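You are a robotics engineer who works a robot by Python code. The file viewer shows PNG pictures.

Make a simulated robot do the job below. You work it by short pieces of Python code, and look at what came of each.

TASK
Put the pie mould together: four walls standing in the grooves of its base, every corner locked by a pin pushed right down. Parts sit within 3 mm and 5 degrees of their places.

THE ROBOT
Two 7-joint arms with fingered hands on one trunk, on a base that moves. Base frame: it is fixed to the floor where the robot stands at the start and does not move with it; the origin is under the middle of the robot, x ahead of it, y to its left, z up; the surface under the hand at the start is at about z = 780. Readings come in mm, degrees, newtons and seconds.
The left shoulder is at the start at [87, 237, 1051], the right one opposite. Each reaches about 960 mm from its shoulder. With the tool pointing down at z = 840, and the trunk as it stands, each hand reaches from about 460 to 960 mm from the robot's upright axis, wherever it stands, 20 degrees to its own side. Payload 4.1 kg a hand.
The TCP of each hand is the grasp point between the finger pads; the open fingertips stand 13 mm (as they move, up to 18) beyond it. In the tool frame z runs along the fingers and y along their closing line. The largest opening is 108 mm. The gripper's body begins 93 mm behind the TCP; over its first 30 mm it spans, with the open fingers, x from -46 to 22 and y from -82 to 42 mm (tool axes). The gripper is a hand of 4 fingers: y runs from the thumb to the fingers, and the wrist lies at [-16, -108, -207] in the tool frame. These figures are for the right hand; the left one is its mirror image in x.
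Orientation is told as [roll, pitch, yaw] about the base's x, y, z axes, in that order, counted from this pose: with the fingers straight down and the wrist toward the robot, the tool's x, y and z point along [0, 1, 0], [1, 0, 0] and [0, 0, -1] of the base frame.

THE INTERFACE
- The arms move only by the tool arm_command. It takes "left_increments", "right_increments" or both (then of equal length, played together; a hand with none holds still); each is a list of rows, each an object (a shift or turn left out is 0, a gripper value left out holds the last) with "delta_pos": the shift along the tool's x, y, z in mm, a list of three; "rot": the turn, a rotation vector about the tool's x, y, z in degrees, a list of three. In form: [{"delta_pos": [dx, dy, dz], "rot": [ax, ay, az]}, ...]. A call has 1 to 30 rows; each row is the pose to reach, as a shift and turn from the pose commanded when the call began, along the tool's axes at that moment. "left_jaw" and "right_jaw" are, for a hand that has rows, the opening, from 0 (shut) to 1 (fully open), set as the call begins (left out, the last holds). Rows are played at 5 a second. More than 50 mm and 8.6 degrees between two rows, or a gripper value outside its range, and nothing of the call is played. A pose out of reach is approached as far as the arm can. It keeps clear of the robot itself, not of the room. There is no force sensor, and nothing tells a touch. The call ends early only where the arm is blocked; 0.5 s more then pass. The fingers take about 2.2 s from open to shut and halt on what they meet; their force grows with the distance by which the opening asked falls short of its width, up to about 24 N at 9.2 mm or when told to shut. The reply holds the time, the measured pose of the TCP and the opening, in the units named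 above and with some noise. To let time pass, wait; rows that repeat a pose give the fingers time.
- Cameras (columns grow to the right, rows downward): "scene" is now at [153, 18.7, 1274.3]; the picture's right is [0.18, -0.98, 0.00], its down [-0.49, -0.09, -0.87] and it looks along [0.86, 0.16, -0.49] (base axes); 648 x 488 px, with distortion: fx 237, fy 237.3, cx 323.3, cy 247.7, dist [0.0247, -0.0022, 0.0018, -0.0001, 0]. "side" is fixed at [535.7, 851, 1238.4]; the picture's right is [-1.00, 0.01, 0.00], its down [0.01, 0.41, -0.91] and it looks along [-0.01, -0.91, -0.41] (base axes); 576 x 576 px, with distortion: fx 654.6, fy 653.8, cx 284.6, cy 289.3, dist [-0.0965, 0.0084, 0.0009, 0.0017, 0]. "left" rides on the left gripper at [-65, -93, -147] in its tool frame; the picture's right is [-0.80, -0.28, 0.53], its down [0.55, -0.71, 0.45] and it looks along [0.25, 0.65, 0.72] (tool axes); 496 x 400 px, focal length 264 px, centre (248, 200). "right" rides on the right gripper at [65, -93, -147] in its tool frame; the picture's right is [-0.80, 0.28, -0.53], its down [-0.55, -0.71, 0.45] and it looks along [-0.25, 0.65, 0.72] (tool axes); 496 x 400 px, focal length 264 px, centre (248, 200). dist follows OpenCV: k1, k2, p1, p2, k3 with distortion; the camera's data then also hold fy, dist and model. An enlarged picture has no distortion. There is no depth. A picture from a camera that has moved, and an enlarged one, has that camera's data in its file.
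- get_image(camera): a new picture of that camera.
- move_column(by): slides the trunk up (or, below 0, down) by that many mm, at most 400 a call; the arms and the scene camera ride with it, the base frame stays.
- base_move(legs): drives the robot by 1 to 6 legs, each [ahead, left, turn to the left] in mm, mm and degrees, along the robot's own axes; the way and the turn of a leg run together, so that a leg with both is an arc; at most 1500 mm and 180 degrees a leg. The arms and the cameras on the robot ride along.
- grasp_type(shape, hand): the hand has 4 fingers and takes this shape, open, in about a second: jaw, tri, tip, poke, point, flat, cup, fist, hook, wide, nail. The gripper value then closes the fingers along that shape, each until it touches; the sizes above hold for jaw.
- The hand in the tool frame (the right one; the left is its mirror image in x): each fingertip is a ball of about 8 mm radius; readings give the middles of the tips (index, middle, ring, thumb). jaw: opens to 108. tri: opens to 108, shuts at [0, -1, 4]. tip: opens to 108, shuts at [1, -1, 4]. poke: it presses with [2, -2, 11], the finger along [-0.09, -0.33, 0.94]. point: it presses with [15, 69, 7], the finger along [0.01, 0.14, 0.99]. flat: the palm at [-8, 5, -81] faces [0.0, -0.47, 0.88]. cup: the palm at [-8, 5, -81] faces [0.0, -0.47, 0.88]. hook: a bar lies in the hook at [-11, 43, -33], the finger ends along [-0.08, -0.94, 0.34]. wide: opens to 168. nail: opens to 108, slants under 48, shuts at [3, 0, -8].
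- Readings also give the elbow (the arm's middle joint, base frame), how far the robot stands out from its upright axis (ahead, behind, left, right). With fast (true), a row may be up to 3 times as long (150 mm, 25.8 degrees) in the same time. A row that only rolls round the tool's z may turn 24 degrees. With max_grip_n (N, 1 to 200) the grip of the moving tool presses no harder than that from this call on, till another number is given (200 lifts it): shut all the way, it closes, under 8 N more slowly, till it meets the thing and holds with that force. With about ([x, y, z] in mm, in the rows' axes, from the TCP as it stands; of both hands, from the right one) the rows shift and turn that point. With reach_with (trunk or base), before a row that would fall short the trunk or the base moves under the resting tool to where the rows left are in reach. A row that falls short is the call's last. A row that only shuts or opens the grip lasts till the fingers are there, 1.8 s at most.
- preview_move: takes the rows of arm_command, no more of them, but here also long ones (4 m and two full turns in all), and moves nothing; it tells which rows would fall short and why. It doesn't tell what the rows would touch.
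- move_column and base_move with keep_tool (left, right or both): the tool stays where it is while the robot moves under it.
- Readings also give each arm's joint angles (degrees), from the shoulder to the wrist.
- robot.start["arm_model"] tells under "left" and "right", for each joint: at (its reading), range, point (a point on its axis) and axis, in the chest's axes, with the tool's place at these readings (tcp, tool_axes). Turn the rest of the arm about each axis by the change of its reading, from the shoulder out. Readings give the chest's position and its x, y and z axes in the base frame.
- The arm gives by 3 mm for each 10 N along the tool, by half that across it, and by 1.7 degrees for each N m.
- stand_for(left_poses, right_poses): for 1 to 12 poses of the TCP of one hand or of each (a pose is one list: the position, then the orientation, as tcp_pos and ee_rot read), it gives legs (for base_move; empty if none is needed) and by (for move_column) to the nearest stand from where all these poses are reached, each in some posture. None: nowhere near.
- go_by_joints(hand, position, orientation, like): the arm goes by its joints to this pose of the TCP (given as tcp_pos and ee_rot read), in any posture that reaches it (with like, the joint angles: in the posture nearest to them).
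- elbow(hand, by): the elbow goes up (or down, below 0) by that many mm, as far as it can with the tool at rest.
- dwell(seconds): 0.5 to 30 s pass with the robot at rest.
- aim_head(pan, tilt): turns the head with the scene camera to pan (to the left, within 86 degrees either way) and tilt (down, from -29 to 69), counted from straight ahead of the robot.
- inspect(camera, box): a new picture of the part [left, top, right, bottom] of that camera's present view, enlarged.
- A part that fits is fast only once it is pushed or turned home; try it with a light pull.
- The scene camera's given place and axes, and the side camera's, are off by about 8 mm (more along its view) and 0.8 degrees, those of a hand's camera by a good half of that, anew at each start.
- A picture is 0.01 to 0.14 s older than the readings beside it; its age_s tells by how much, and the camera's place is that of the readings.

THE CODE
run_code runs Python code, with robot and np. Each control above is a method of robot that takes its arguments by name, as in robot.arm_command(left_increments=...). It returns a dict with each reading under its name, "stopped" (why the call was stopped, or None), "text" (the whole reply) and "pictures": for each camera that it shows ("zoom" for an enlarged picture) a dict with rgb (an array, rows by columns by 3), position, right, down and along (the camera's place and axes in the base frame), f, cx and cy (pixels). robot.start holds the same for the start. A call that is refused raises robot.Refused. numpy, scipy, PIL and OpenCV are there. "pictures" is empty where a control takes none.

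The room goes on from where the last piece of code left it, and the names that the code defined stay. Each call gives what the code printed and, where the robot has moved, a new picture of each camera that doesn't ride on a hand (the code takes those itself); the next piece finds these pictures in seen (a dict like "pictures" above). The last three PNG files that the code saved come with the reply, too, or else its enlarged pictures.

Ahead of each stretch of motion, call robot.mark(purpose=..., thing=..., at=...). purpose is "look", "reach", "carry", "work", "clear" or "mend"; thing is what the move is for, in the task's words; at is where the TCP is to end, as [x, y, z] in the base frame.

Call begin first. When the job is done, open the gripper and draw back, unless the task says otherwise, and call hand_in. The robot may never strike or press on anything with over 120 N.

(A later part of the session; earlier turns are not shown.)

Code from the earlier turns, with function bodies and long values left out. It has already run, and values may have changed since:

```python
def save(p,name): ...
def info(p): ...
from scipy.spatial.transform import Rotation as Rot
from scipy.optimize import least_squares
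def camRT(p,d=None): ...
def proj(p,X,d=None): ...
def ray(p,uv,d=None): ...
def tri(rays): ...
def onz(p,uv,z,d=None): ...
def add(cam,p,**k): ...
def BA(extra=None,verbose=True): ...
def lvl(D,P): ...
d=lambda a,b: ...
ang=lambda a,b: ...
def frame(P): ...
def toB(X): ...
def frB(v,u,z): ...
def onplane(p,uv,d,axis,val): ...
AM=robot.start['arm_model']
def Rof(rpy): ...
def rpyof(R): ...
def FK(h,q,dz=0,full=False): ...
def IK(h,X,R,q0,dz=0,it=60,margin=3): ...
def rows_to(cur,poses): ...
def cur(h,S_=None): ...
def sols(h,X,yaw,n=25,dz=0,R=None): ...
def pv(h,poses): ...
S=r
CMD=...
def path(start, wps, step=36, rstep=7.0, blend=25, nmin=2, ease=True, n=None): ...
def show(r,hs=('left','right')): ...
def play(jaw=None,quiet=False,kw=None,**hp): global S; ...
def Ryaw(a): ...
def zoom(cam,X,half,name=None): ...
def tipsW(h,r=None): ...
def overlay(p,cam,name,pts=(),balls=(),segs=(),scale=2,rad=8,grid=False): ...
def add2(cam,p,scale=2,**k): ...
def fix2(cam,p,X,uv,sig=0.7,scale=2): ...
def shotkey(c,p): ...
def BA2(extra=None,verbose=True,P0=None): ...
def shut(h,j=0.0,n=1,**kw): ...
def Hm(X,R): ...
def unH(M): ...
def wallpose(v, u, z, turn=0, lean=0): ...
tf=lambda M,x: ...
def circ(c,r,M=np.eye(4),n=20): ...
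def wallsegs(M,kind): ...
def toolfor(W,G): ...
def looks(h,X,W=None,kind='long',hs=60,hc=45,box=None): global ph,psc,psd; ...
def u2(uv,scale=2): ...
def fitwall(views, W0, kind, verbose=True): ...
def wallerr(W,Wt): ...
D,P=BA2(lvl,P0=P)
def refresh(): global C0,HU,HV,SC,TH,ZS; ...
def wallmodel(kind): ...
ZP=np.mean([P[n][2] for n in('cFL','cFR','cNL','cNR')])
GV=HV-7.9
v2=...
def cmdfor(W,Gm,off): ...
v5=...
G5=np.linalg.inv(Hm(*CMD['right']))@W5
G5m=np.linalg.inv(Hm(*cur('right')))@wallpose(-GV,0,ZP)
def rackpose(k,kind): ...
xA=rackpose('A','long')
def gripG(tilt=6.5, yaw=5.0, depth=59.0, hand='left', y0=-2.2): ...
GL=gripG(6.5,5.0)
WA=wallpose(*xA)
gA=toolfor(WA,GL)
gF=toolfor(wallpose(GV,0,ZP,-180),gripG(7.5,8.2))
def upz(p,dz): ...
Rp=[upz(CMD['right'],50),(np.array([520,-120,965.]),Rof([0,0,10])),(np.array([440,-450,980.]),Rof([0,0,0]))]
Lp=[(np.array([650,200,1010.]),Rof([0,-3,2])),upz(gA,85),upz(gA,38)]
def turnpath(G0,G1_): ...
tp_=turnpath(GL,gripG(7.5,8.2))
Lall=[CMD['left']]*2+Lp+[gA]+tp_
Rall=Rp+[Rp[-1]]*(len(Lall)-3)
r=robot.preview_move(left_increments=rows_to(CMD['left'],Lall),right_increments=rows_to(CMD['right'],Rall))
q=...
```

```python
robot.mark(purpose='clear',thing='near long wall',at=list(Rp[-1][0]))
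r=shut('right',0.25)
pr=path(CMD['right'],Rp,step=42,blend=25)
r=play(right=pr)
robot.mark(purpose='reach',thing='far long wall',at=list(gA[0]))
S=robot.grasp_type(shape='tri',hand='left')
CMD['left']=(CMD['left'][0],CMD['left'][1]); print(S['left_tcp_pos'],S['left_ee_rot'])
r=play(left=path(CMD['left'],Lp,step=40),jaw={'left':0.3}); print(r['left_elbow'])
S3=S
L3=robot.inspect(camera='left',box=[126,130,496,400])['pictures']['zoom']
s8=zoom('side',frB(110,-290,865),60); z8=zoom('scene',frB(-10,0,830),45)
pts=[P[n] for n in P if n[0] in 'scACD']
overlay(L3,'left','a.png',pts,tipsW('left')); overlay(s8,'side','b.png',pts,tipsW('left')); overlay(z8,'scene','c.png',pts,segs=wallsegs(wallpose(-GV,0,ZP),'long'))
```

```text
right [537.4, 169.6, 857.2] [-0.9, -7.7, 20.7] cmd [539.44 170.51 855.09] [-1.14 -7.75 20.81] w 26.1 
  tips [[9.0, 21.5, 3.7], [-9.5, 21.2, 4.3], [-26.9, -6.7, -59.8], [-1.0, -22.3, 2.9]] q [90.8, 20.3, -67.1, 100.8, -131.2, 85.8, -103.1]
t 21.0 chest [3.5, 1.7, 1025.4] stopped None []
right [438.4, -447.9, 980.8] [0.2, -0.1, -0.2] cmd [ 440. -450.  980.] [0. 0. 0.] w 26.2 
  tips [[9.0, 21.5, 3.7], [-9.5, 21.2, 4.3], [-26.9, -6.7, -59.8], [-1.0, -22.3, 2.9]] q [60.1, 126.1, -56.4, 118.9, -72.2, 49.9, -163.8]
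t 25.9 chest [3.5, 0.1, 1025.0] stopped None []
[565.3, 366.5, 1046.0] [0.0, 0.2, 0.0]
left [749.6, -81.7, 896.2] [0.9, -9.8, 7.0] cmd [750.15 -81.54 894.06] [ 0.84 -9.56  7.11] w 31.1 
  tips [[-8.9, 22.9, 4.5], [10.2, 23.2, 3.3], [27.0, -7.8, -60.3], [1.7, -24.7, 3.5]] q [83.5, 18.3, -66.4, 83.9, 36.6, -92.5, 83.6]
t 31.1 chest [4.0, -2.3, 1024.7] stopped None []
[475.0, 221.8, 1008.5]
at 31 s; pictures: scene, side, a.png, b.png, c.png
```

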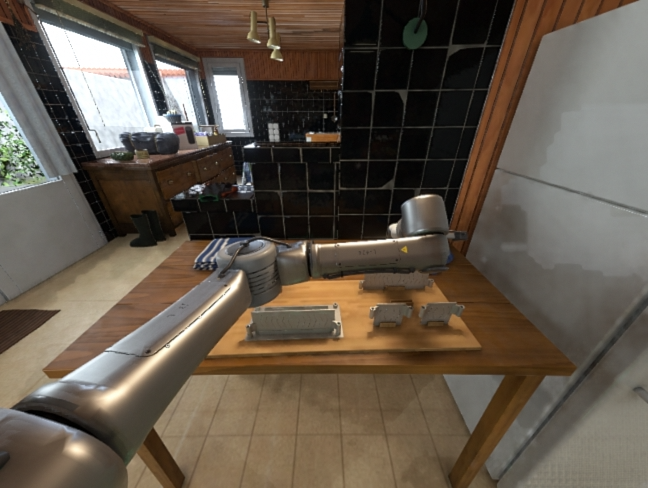

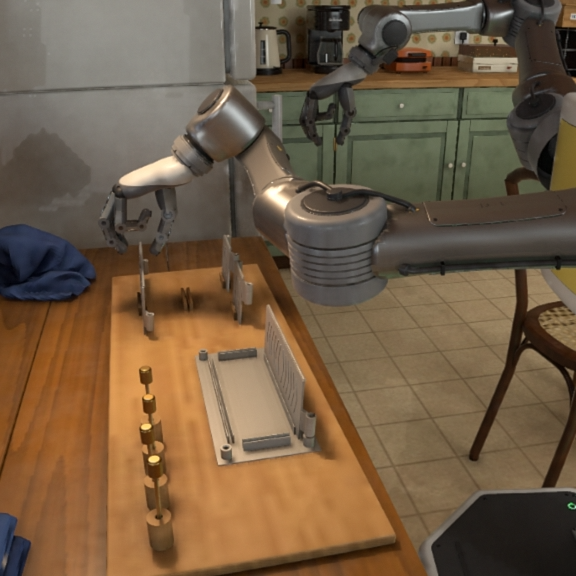

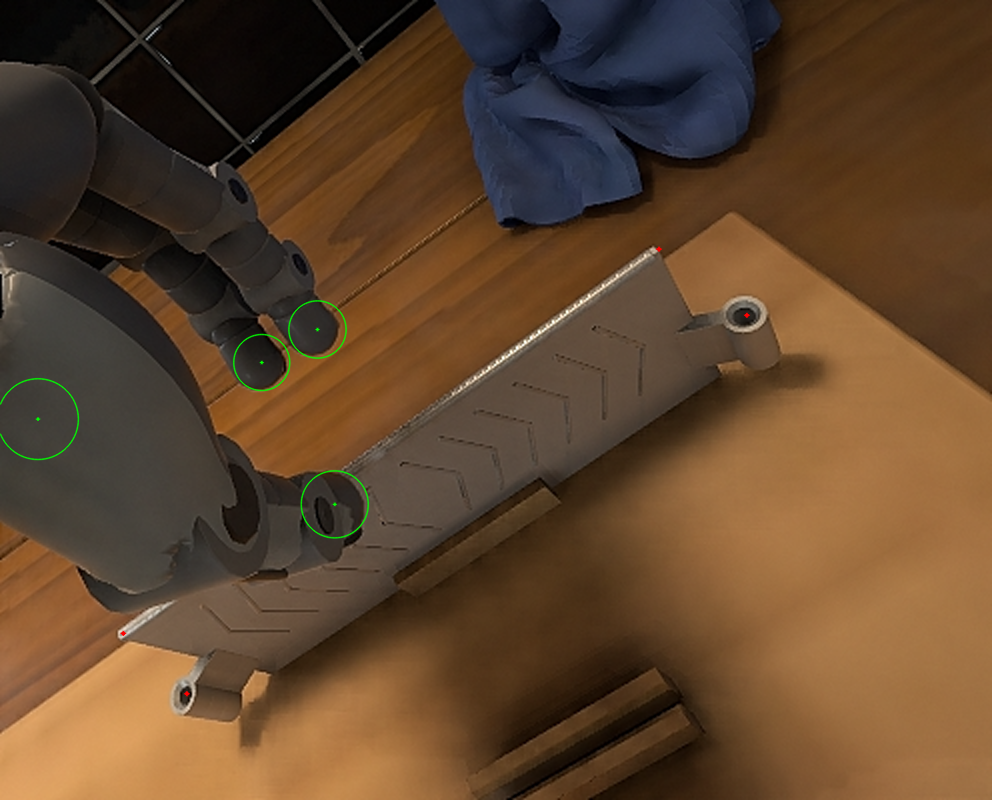

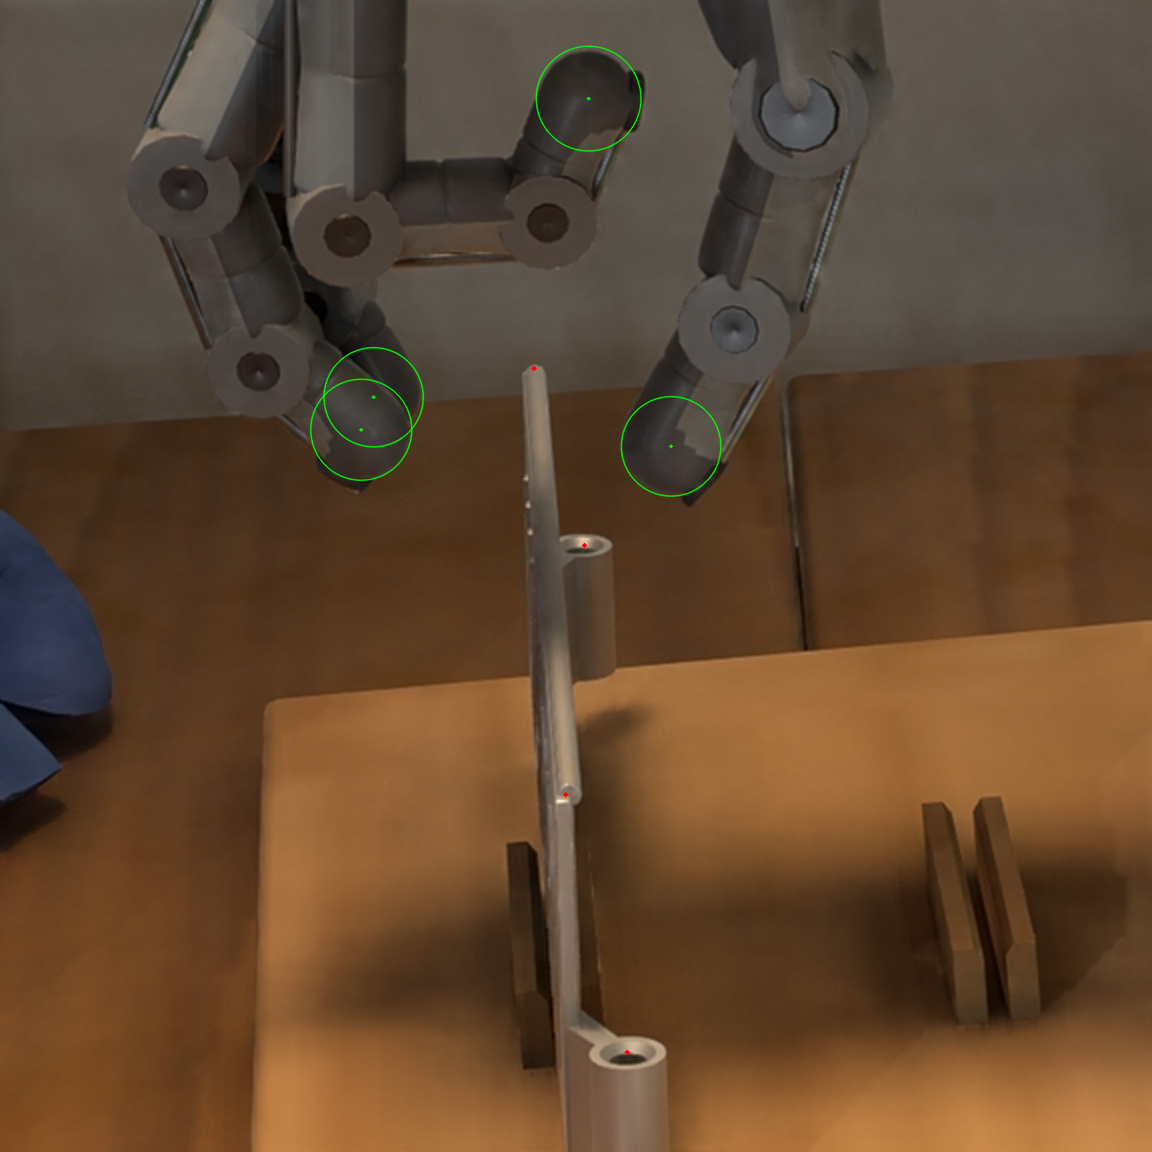

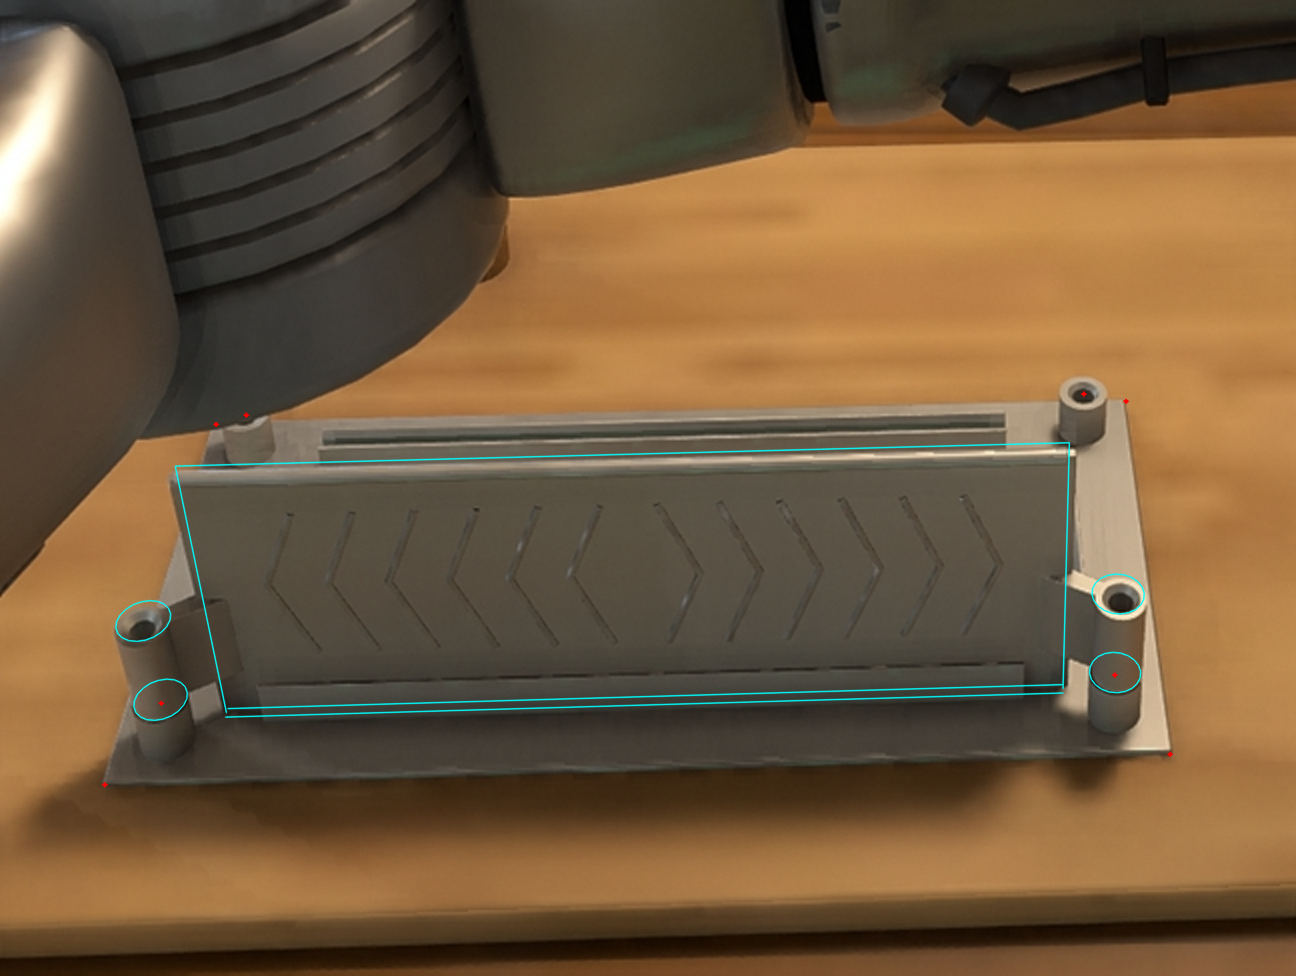

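```python
tl=tipsW('left',S3)
add2('left',L3,AkL=(184,695),AkR=(744,314),AtL=(123,634),AtR=(656,250))
add2('side',s8,AkL=(628,1053),AkR=(585,546),AtR=(534,370))
fix2('left',L3,tl[0],(312,328),.4); fix2('left',L3,tl[1],(258,361),.4)
fix2('side',s8,tl[3],(671,445),.7); fix2('side',s8,tl[1],(361,430),.7); fix2('side',s8,tl[2],(585,99),.8)
for c,p,st,wl in v2+v5: 
    if c=='right': add2(c,p,**st)
D,P=BA2(lvl,P0=P); refresh(); ZP=np.mean([P[n][2] for n in('cFL','cFR','cNL','cNR')]); GV=HV-7.9
xA=rackpose('A','long'); WA=wallpose(*xA); gA=toolfor(WA,GL); gA=(gA[0]-[-0.6,0,1.8],gA[1])
r=play(left=path(CMD['left'],[gA],step=20)); print(r['left_elbow'])
r=shut('left')
S4=S
looks('left',frB(118,-250,840),WA,hs=60)
```

```text
rms 0.4545472500702625 max 2.200591374450555
scene [-10.03  -0.82  -1.45   0.26  -0.19  -0.05]
side [-1.21 -3.1   4.81  0.04 -0.28  0.09]
left [6.6  0.25 0.31 0.11 0.05 0.01]
right [-1.14  0.19  6.24  0.05 -0.05  0.16]
sFL [594.06 288.77 806.9 ]
sFR [638.92  83.33 806.89]
sNL [505.92 269.56 806.72]
sNR [550.83  63.91 806.84]
BkL [651.2    4.54 830.8 ]
BkR [ 695.13 -200.84  830.73]
AkL [719.56  19.52 830.72]
AkR [ 763.7  -185.67  830.71]
P1 [642.88 405.62 885.32]
P4 [677.34 258.37 885.05]
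C0 [572.43 176.39 806.84] TH 12.31853832381912 105.19343104440902 45.10394296272856
A [ 120.04 -289.78  793.24   -0.15    3.1 ] 0.3964894237167904
left [750.1, -83.6, 855.8] [0.9, -9.7, 7.1] cmd [750.59 -81.63 854.17] [ 0.84 -9.56  7.1 ] w 31.1 
  tips [[-8.9, 22.9, 4.5], [10.2, 23.2, 3.3], [27.0, -7.8, -60.3], [1.7, -24.7, 3.5]] q [80.3, 17.3, -68.2, 83.2, 33.5, -90.4, 84.8]
t 32.2 chest [4.1, -2.2, 1024.7] stopped None []
[470.6, 221.9, 983.0]
left [749.9, -81.8, 854.5] [0.9, -9.7, 7.1] cmd [750.59 -81.63 854.17] [ 0.84 -9.56  7.1 ] w 0.1 
  tips [[-9.2, 6.9, 3.9], [10.2, 4.8, 2.7], [26.6, -6.5, -61.5], [-1.1, -8.1, 2.7]] q [80.2, 17.5, -68.2, 83.4, 33.4, -90.4, 84.9]
t 33.9 chest [4.2, -2.3, 1024.6] stopped None []
at 34 s; pictures: scene, side, a.png, b.png, c.png
```

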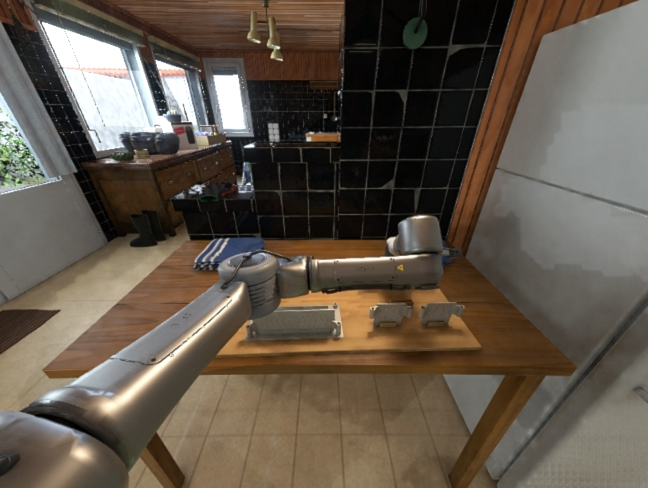

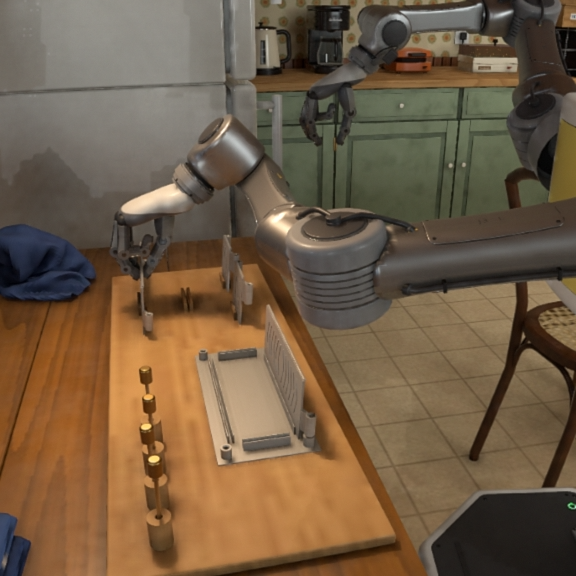

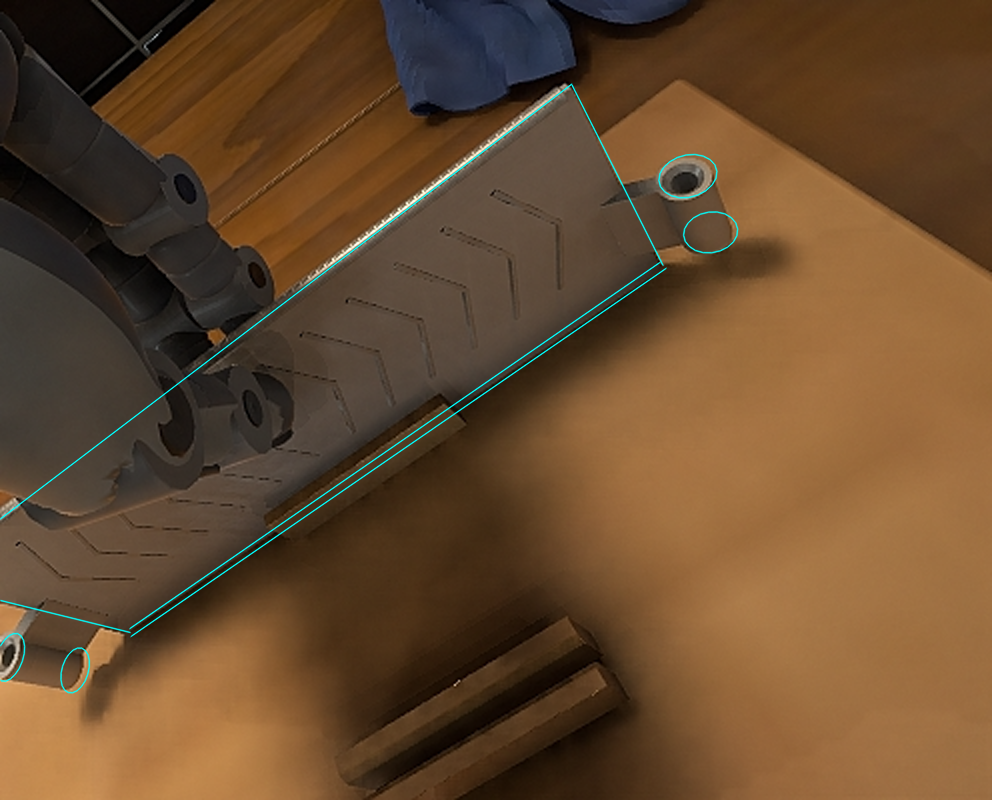

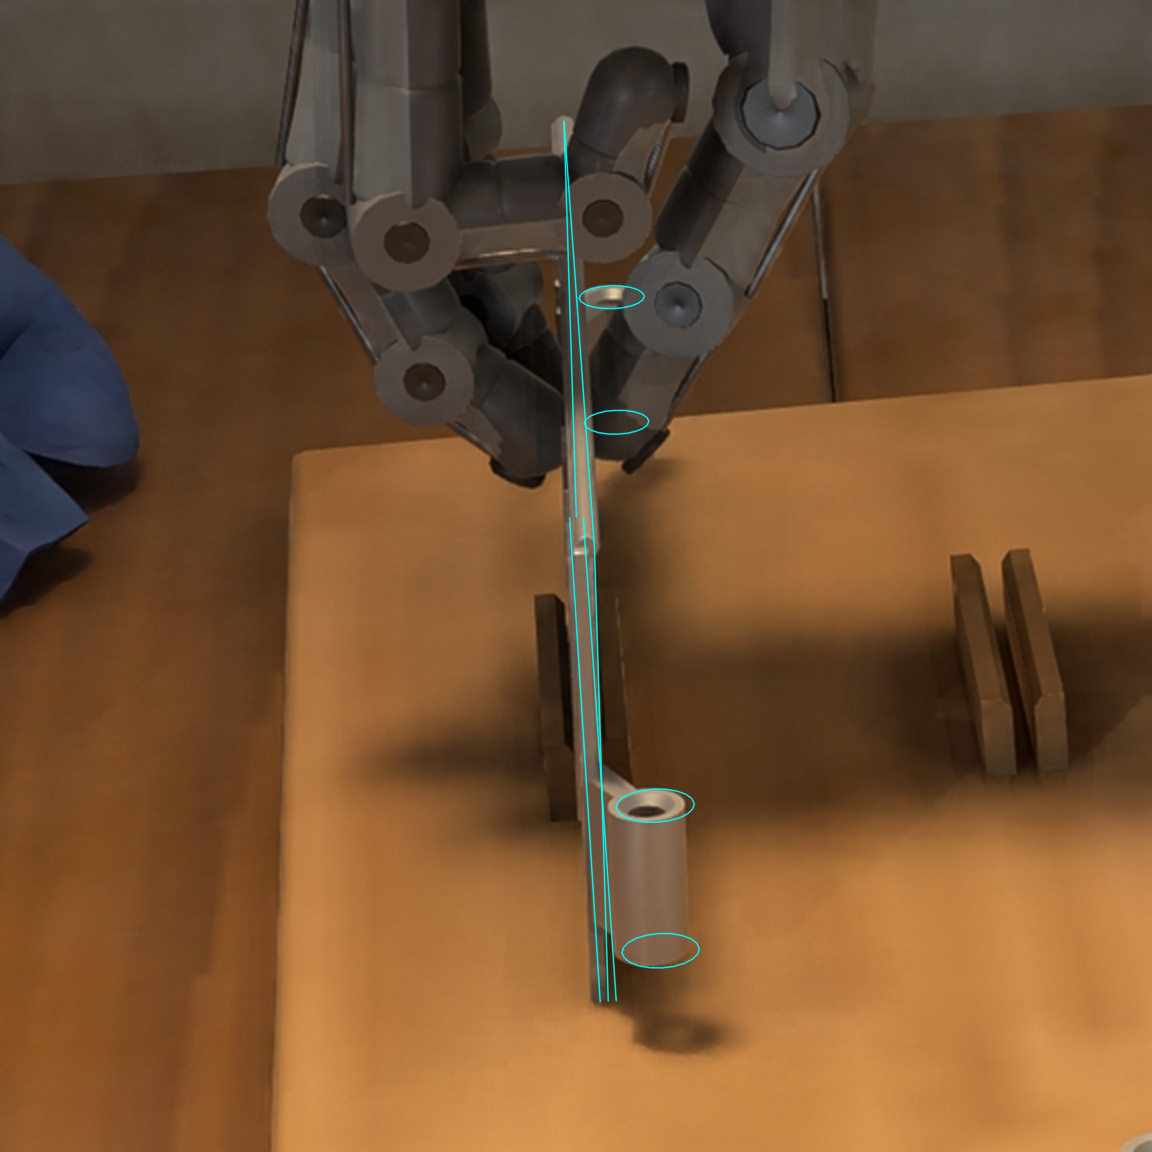

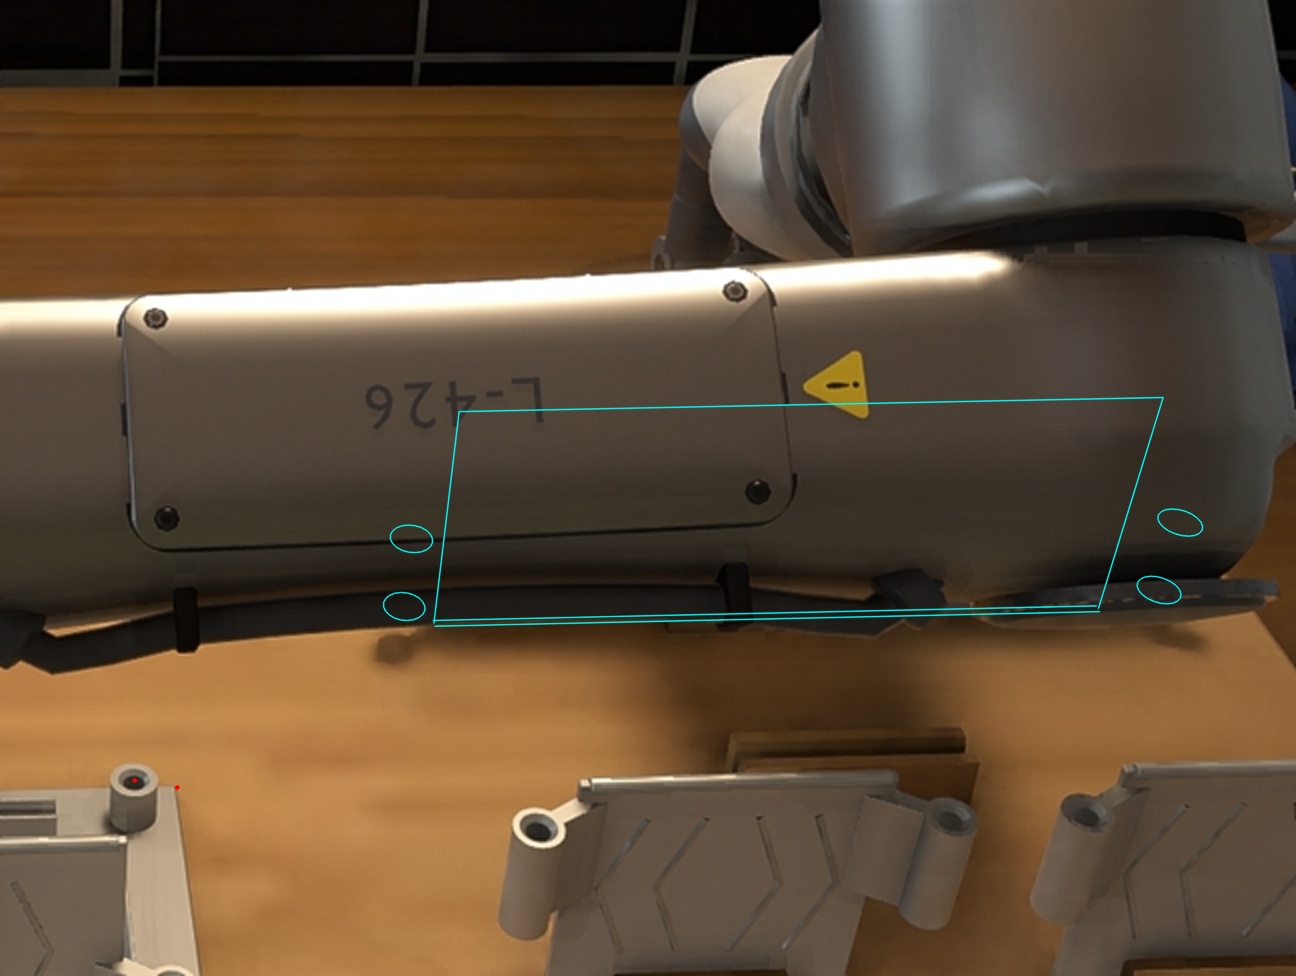

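```python
GA=np.linalg.inv(Hm(*CMD['left']))@WA
robot.mark(purpose='carry',thing='far long wall',at=list(toolfor(wallpose(GV,0,ZP,-180),GA)[0]))
ps=[toolfor(wallpose(xA[0],xA[1],z,xA[3],xA[4]),GA) for z in (797,805,818,840,860,872)]
r=play(left=ps); print(r['left_elbow'])
looks('left',frB(118,-270,905),Hm(*CMD['left'])@GA,hs=60,box=[136,110,496,400])
```

```text
left [749.4, -82.9, 934.4] [0.9, -9.8, 7.1] cmd [750.59 -81.63 932.93] [ 0.84 -9.56  7.1 ] w 0.4 
  tips [[-4.3, 7.0, 3.9], [14.2, 1.5, 2.0], [26.4, -5.7, -70.8], [-0.3, -6.2, 2.3]] q [87.4, 19.2, -65.2, 83.5, 40.3, -93.9, 82.5]
t 35.8 chest [4.9, -1.8, 1023.3] stopped None []
[474.9, 219.4, 1036.6]
at 36 s; pictures: scene, side, a.png, b.png, c.png
```

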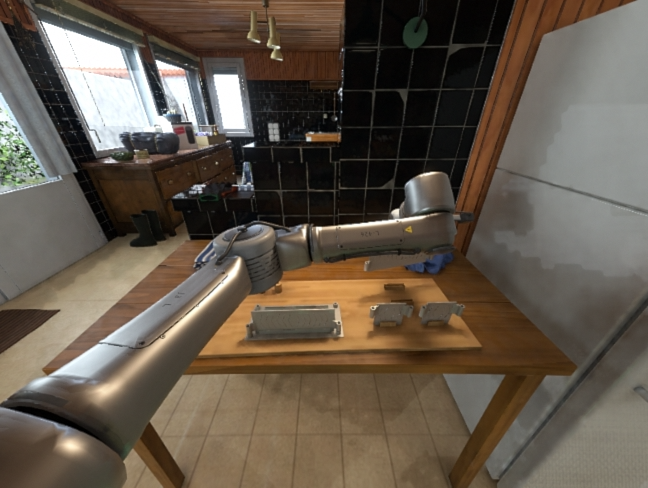

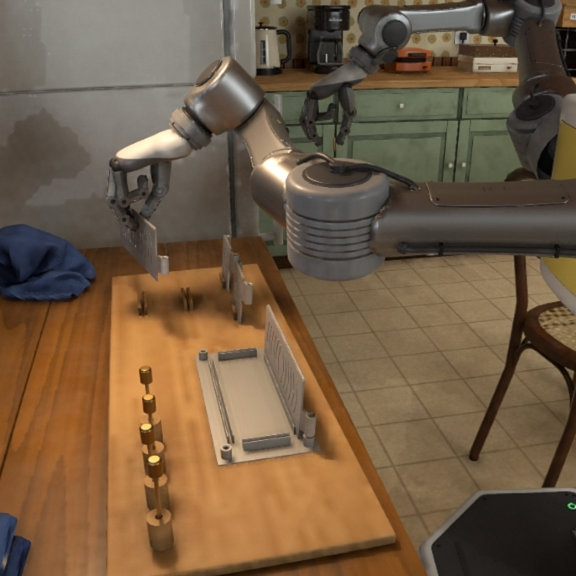

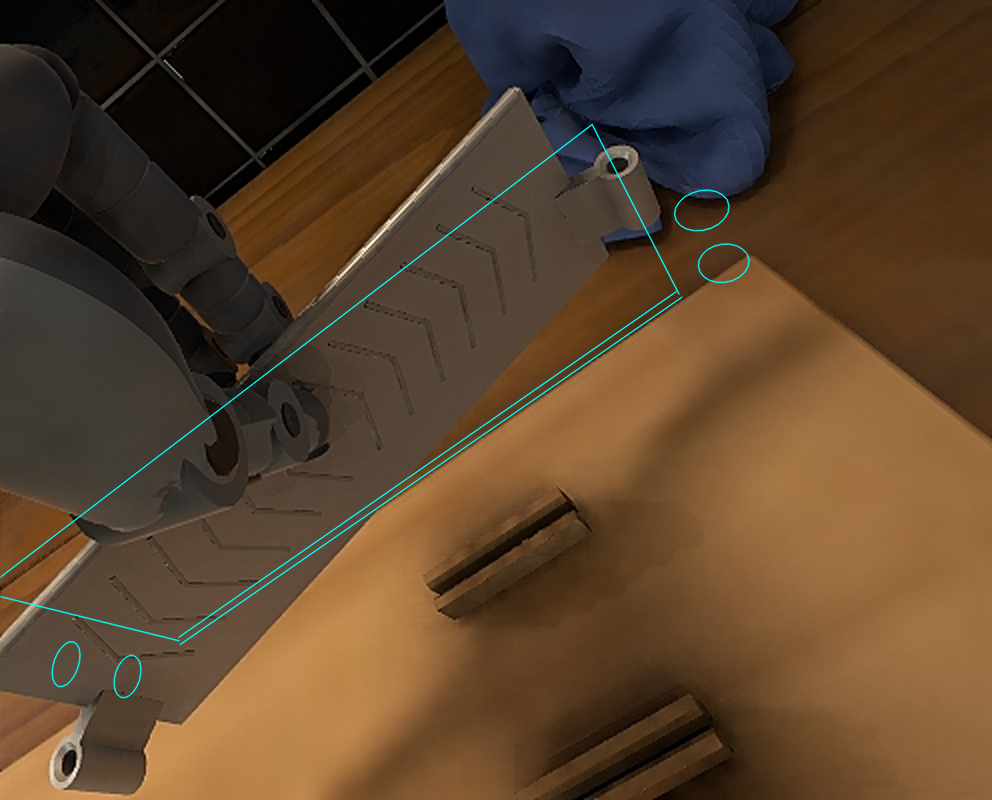

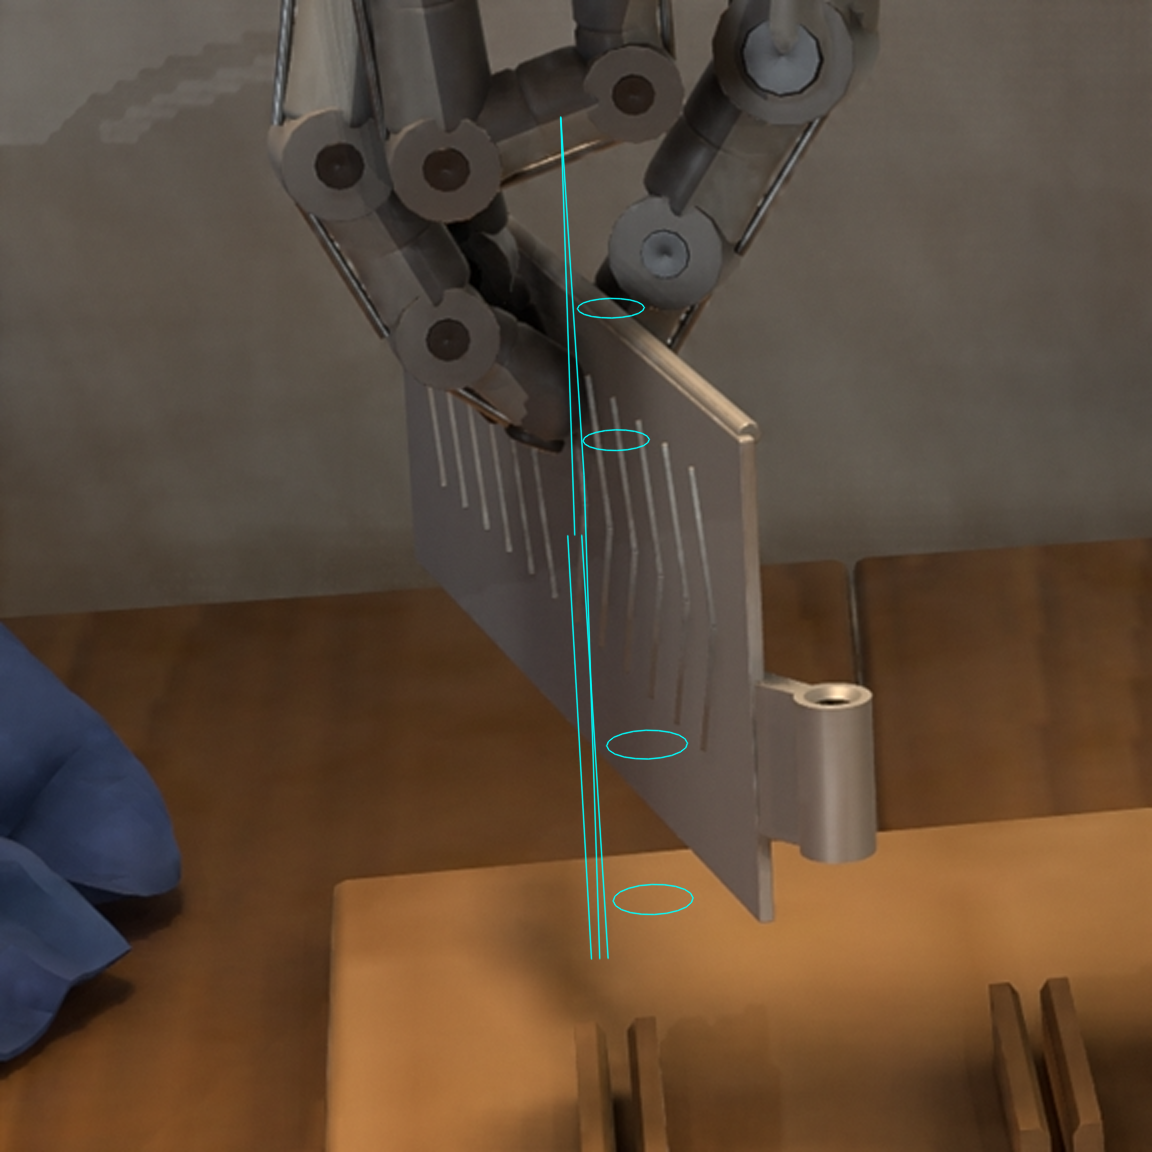

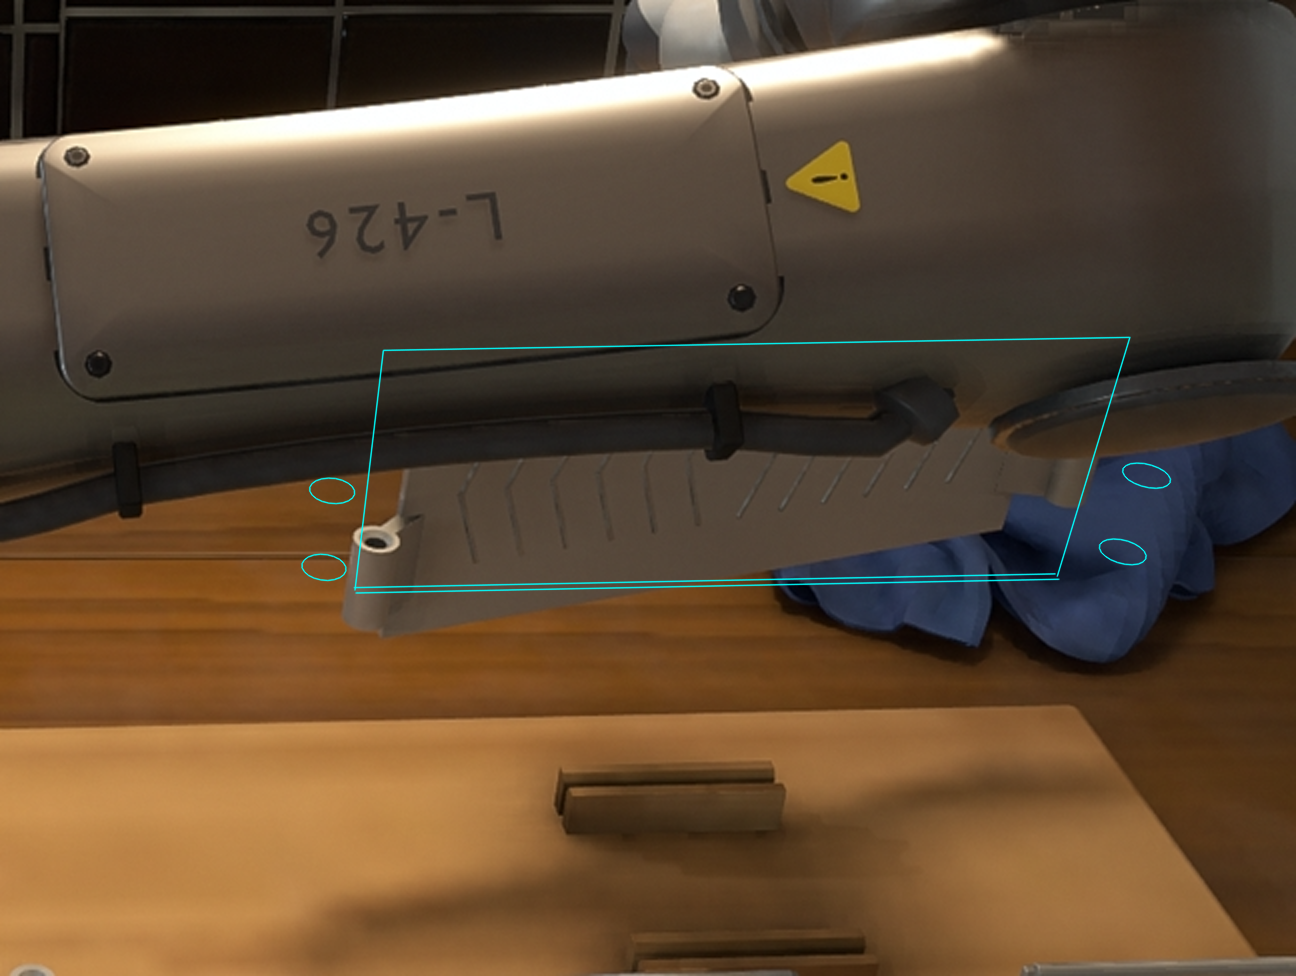

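```python
v6=[('scene',psc,{},dict(kL=(377,539),boL=(383,635),boR=(1003,528))),
('side',psd,{},dict(kL=(832,695),tL=(749,431),bL=(766,920),biR=(417,563))),
('left',ph,{},dict(kL=(67,762),kR=(617,162),tR=(514,91),boR=(609,254),boL=(182,724)))]
W6=fitwall(v6,Hm(*CMD['left'])@GA,'long'); print(wallerr(W6,Hm(*CMD['left'])@GA))
G6=np.linalg.inv(Hm(*CMD['left']))@W6; print(G6)
def turnA(G):
    return [toolfor(wallpose(v,u,z,t),G) for v,u,z,t in [(120,-250,890,-10),(105,-170,892,-50),(85,-100,892,-90),(60,-45,892,-130),(42,-10,888,-168),(GV+2,0,868,-180),(GV,0,818,-180)]]
tp_=turnA(G6)+[toolfor(wallpose(GV,0,ZP,-180),G6)]
print(robot.preview_move(left_increments=rows_to(CMD['left'],tp_))['text'])
q=np.array(S['left_joint angles'])
for X,R in tp_:
    q,e=IK('left',X,R,q,dz=-19); print(X,rpyof(R),q,round(e,1))
```

```text
rms 0.45 max 1.32
scene [-0.15 -0.06  0.02  0.01 -0.04  0.01]
side [0.02 0.   0.   0.   0.   0.  ]
left [ 0.24 -0.23  0.05  0.13  0.15  0.04]
kL [  83.33 -189.78  912.71]
kR [ 139.21 -392.57  908.51]
bL [  95.57 -196.81  875.01]
bR [ 145.71 -378.81  871.24]
tL [  91.39 -199.52  950.28]
tR [ 141.54 -381.52  946.51]
(array([-0.66, -1.96,  1.09]), array([-1.97, -0.18, 15.47]))
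[[-0.35 -0.94 -0.02  1.54]
 [-0.93  0.34  0.12 -8.54]
 [-0.11  0.06 -0.99 59.23]
 [ 0.    0.    0.    1.  ]]
left hand would fall short: row 5, 6, 7, 8 (row 5: joint 3, 5, 7 at its end (1 is at the shoulder); short by 6.0 mm and 38.0 degrees; another posture of the arm reaches the last pose; with reach_with the robot looks for a place from which the rows are in reach)
left fingertips at the last pose, as now bent (base frame): [[600.0, 189.0, 852.0], [603.0, 171.0, 853.0], [616.0, 154.0, 925.0], [614.0, 184.0, 853.0]]
[744.07 -42.78 949.86] [ -1.32  -7.08 -17.96] [ 83.26  31.05 -59.47  92.13  51.51 -77.44  58.97] 0.0
[711.76  31.63 951.86] [ -1.32  -7.08 -57.96] [ 78.95  45.15 -52.49  94.94  85.93 -63.35   7.67] 0.0
[676.48  95.7  951.86] [ -1.32  -7.08 -97.96] [ 79.14  45.33 -45.25  78.98 117.3  -84.16 -44.58] 0.0
[639.67 144.58 951.86] [  -1.32   -7.08 -137.96] [  85.33   41.49  -50.53   64.37  130.48 -112.    -80.2 ] 0.0
[614.42 175.68 947.86] [  -1.32   -7.08 -175.96] [ 115.74   34.81 -118.24   60.01  161.   -112.   -140.35] 3.1
[609.6  185.09 927.86] [ -1.32  -7.08 172.04] [ 117.09   32.02 -123.74   63.29  157.86 -111.19 -153.15] 0.0
[607.65 184.67 877.86] [ -1.32  -7.08 172.04] [ 113.88   31.15 -124.5    65.67  156.56 -105.83 -153.42] 0.0
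[607.65 184.67 854.01] [ -1.32  -7.08 172.04] [ 112.08   30.47 -124.81   65.97  155.84 -103.69 -153.67] 0.0
at 36 s; pictures: scene, side
```

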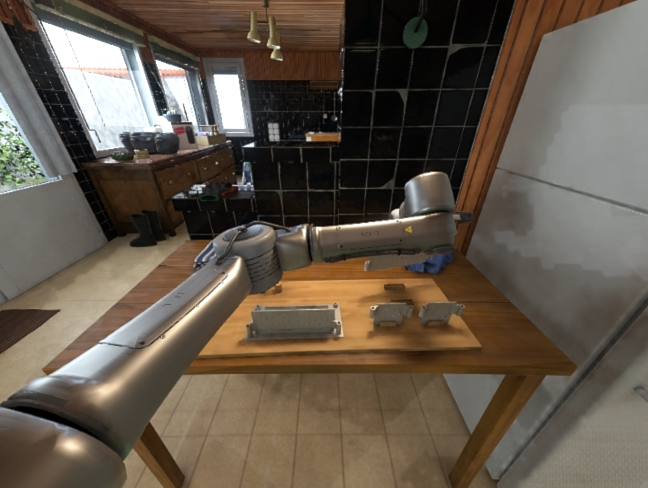

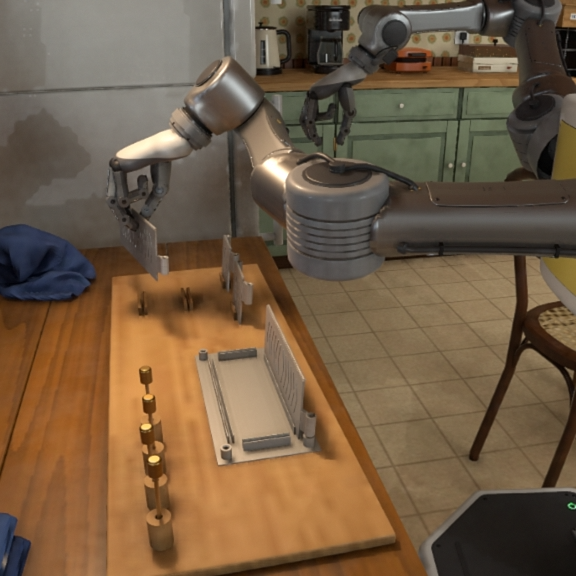

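```python
def bestq(h,X,R,q0,dz):
    rg=np.array(AM[h]['range']); best=None
    for mg in (3,8,14,20,28):
        q,e=IK(h,X,R,q0,dz,it=150,margin=mg)
        if e<0.5: best=(mg,q); q0=q
        else: break
    return best
for dz in (-19,80,160,240):
    q=np.array(S['left_joint angles']); out=[]
    for X,R in [CMD['left']]+tp_:
        b=bestq('left',X,R,q,dz)
        if b: q=b[1]
        out.append(b[0] if b else None)
    print(dz,out,q)
for (v,u) in ((20,40),(0,80),(37,0)):
    wp=[toolfor(wallpose(*a),G6) for a in [(120,-250,890,-10),(95,-150,895,-45),(v+20,u-60,897,-80),(v,u,897,-120),(v,u,897,-150),(v,u,895,-180),(GV,0,880,-180),(GV,0,ZP,-180)]]
    print((v,u),robot.preview_move(left_increments=rows_to(CMD['left'],wp))['text'].split('\n')[0])
```

```text
-19 [28, 28, 28, 28, 8, None, 3, 8, 8] [ 111.78   30.79 -123.99   66.11  155.26 -103.88 -153.18]
80 [28, 28, 28, 28, 14, 8, 8, 14, 14] [  99.44   30.58 -114.87   65.88  144.14  -99.56 -148.88]
160 [28, 28, 28, 28, 20, 14, 14, 14, 14] [  90.33   27.16 -111.43   60.73  137.25  -97.34 -149.22]
240 [28, 28, 28, 28, 20, 14, 14, 14, 14] [  79.02   22.28 -103.02   50.7   125.54  -99.04 -150.44]
(20, 40) left hand would fall short: row 6, 7, 8 (row 6: joint 3, 7 at its end (1 is at the shoulder); short by 2.0 mm and 27.0 degrees; another posture of the arm reaches the last pose; with reach_with the robot looks for a place from which the rows are in reach)
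(0, 80) left hand would fall short: row 6, 7, 8 (row 6: joint 3, 7 at its end (1 is at the shoulder); short by 1.0 mm and 31.0 degrees; another posture of the arm reaches the last pose; with reach_with the robot looks for a place from which the rows are in reach)
(37, 0) left hand would fall short: row 6, 7, 8 (row 6: joint 3, 7 at its end (1 is at the shoulder); short by 2.0 mm and 26.0 degrees; another posture of the arm reaches the last pose; with reach_with the robot looks for a place from which the rows are in reach)
at 36 s; pictures: scene, side
```

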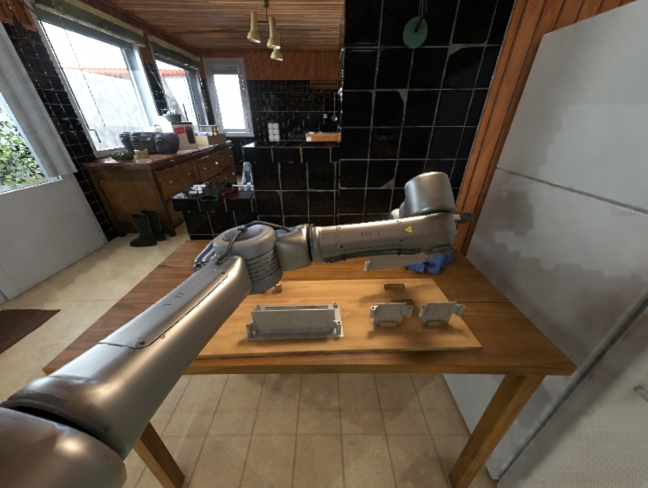

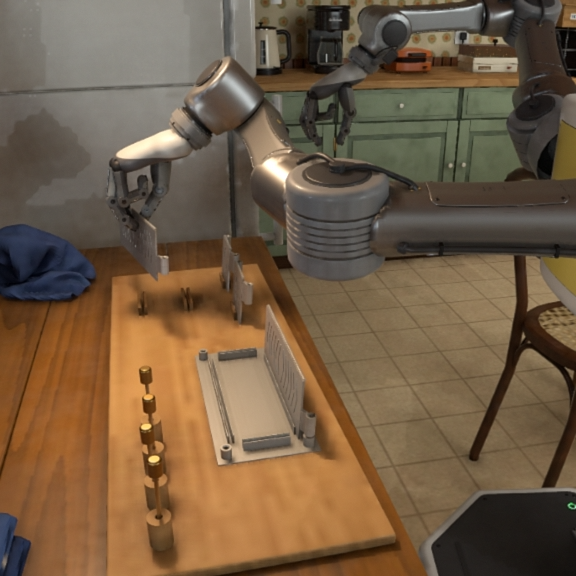

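```python
G6m=np.linalg.inv(Hm(*cur('left')))@W6
S=robot.move_column(by=150,keep_tool='left'); show(S); print(S['left_elbow'])
CMD['right']=cur('right')
print(robot.preview_move(left_increments=rows_to(CMD['left'],tp_))['text'])
looks('left',frB(118,-270,905),Hm(*cur('left'))@G6m,hs=60,box=[136,110,496,400])
```

```text
left [749.3, -82.3, 933.8] [0.9, -9.8, 7.1] cmd [750.59 -81.63 932.93] [ 0.84 -9.56  7.1 ] w 0.1 
  tips [[-5.8, 5.9, 4.5], [7.4, 4.2, 3.8], [26.4, -5.7, -70.8], [-0.3, -6.2, 2.3]] q [75.3, 16.1, -73.0, 81.3, 28.9, -85.6, 88.2]
right [437.2, -451.1, 1129.7] [0.3, 0.0, -0.1] cmd [ 440. -450.  980.] [0. 0. 0.] w 26.2 
  tips [[9.0, 21.5, 3.7], [-9.5, 21.2, 4.3], [-26.9, -6.7, -59.8], [-1.0, -22.3, 2.9]] q [61.4, 125.9, -57.4, 119.2, -72.8, 50.2, -163.4]
t 38.8 chest [3.3, -2.9, 1176.7] stopped None []
[465.7, 228.4, 1098.3]
left hand would fall short: row 5, 6, 7, 8 (row 5: joint 3, 7 at its end (1 is at the shoulder); short by 7.0 mm and 44.0 degrees; another posture of the arm reaches the last pose; with reach_with the robot looks for a place from which the rows are in reach)
left fingertips at the last pose, as now bent (base frame): [[602.0, 191.0, 852.0], [602.0, 177.0, 851.0], [616.0, 154.0, 924.0], [614.0, 184.0, 852.0]]
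at 39 s; pictures: scene, side, a.png, b.png, c.png
```

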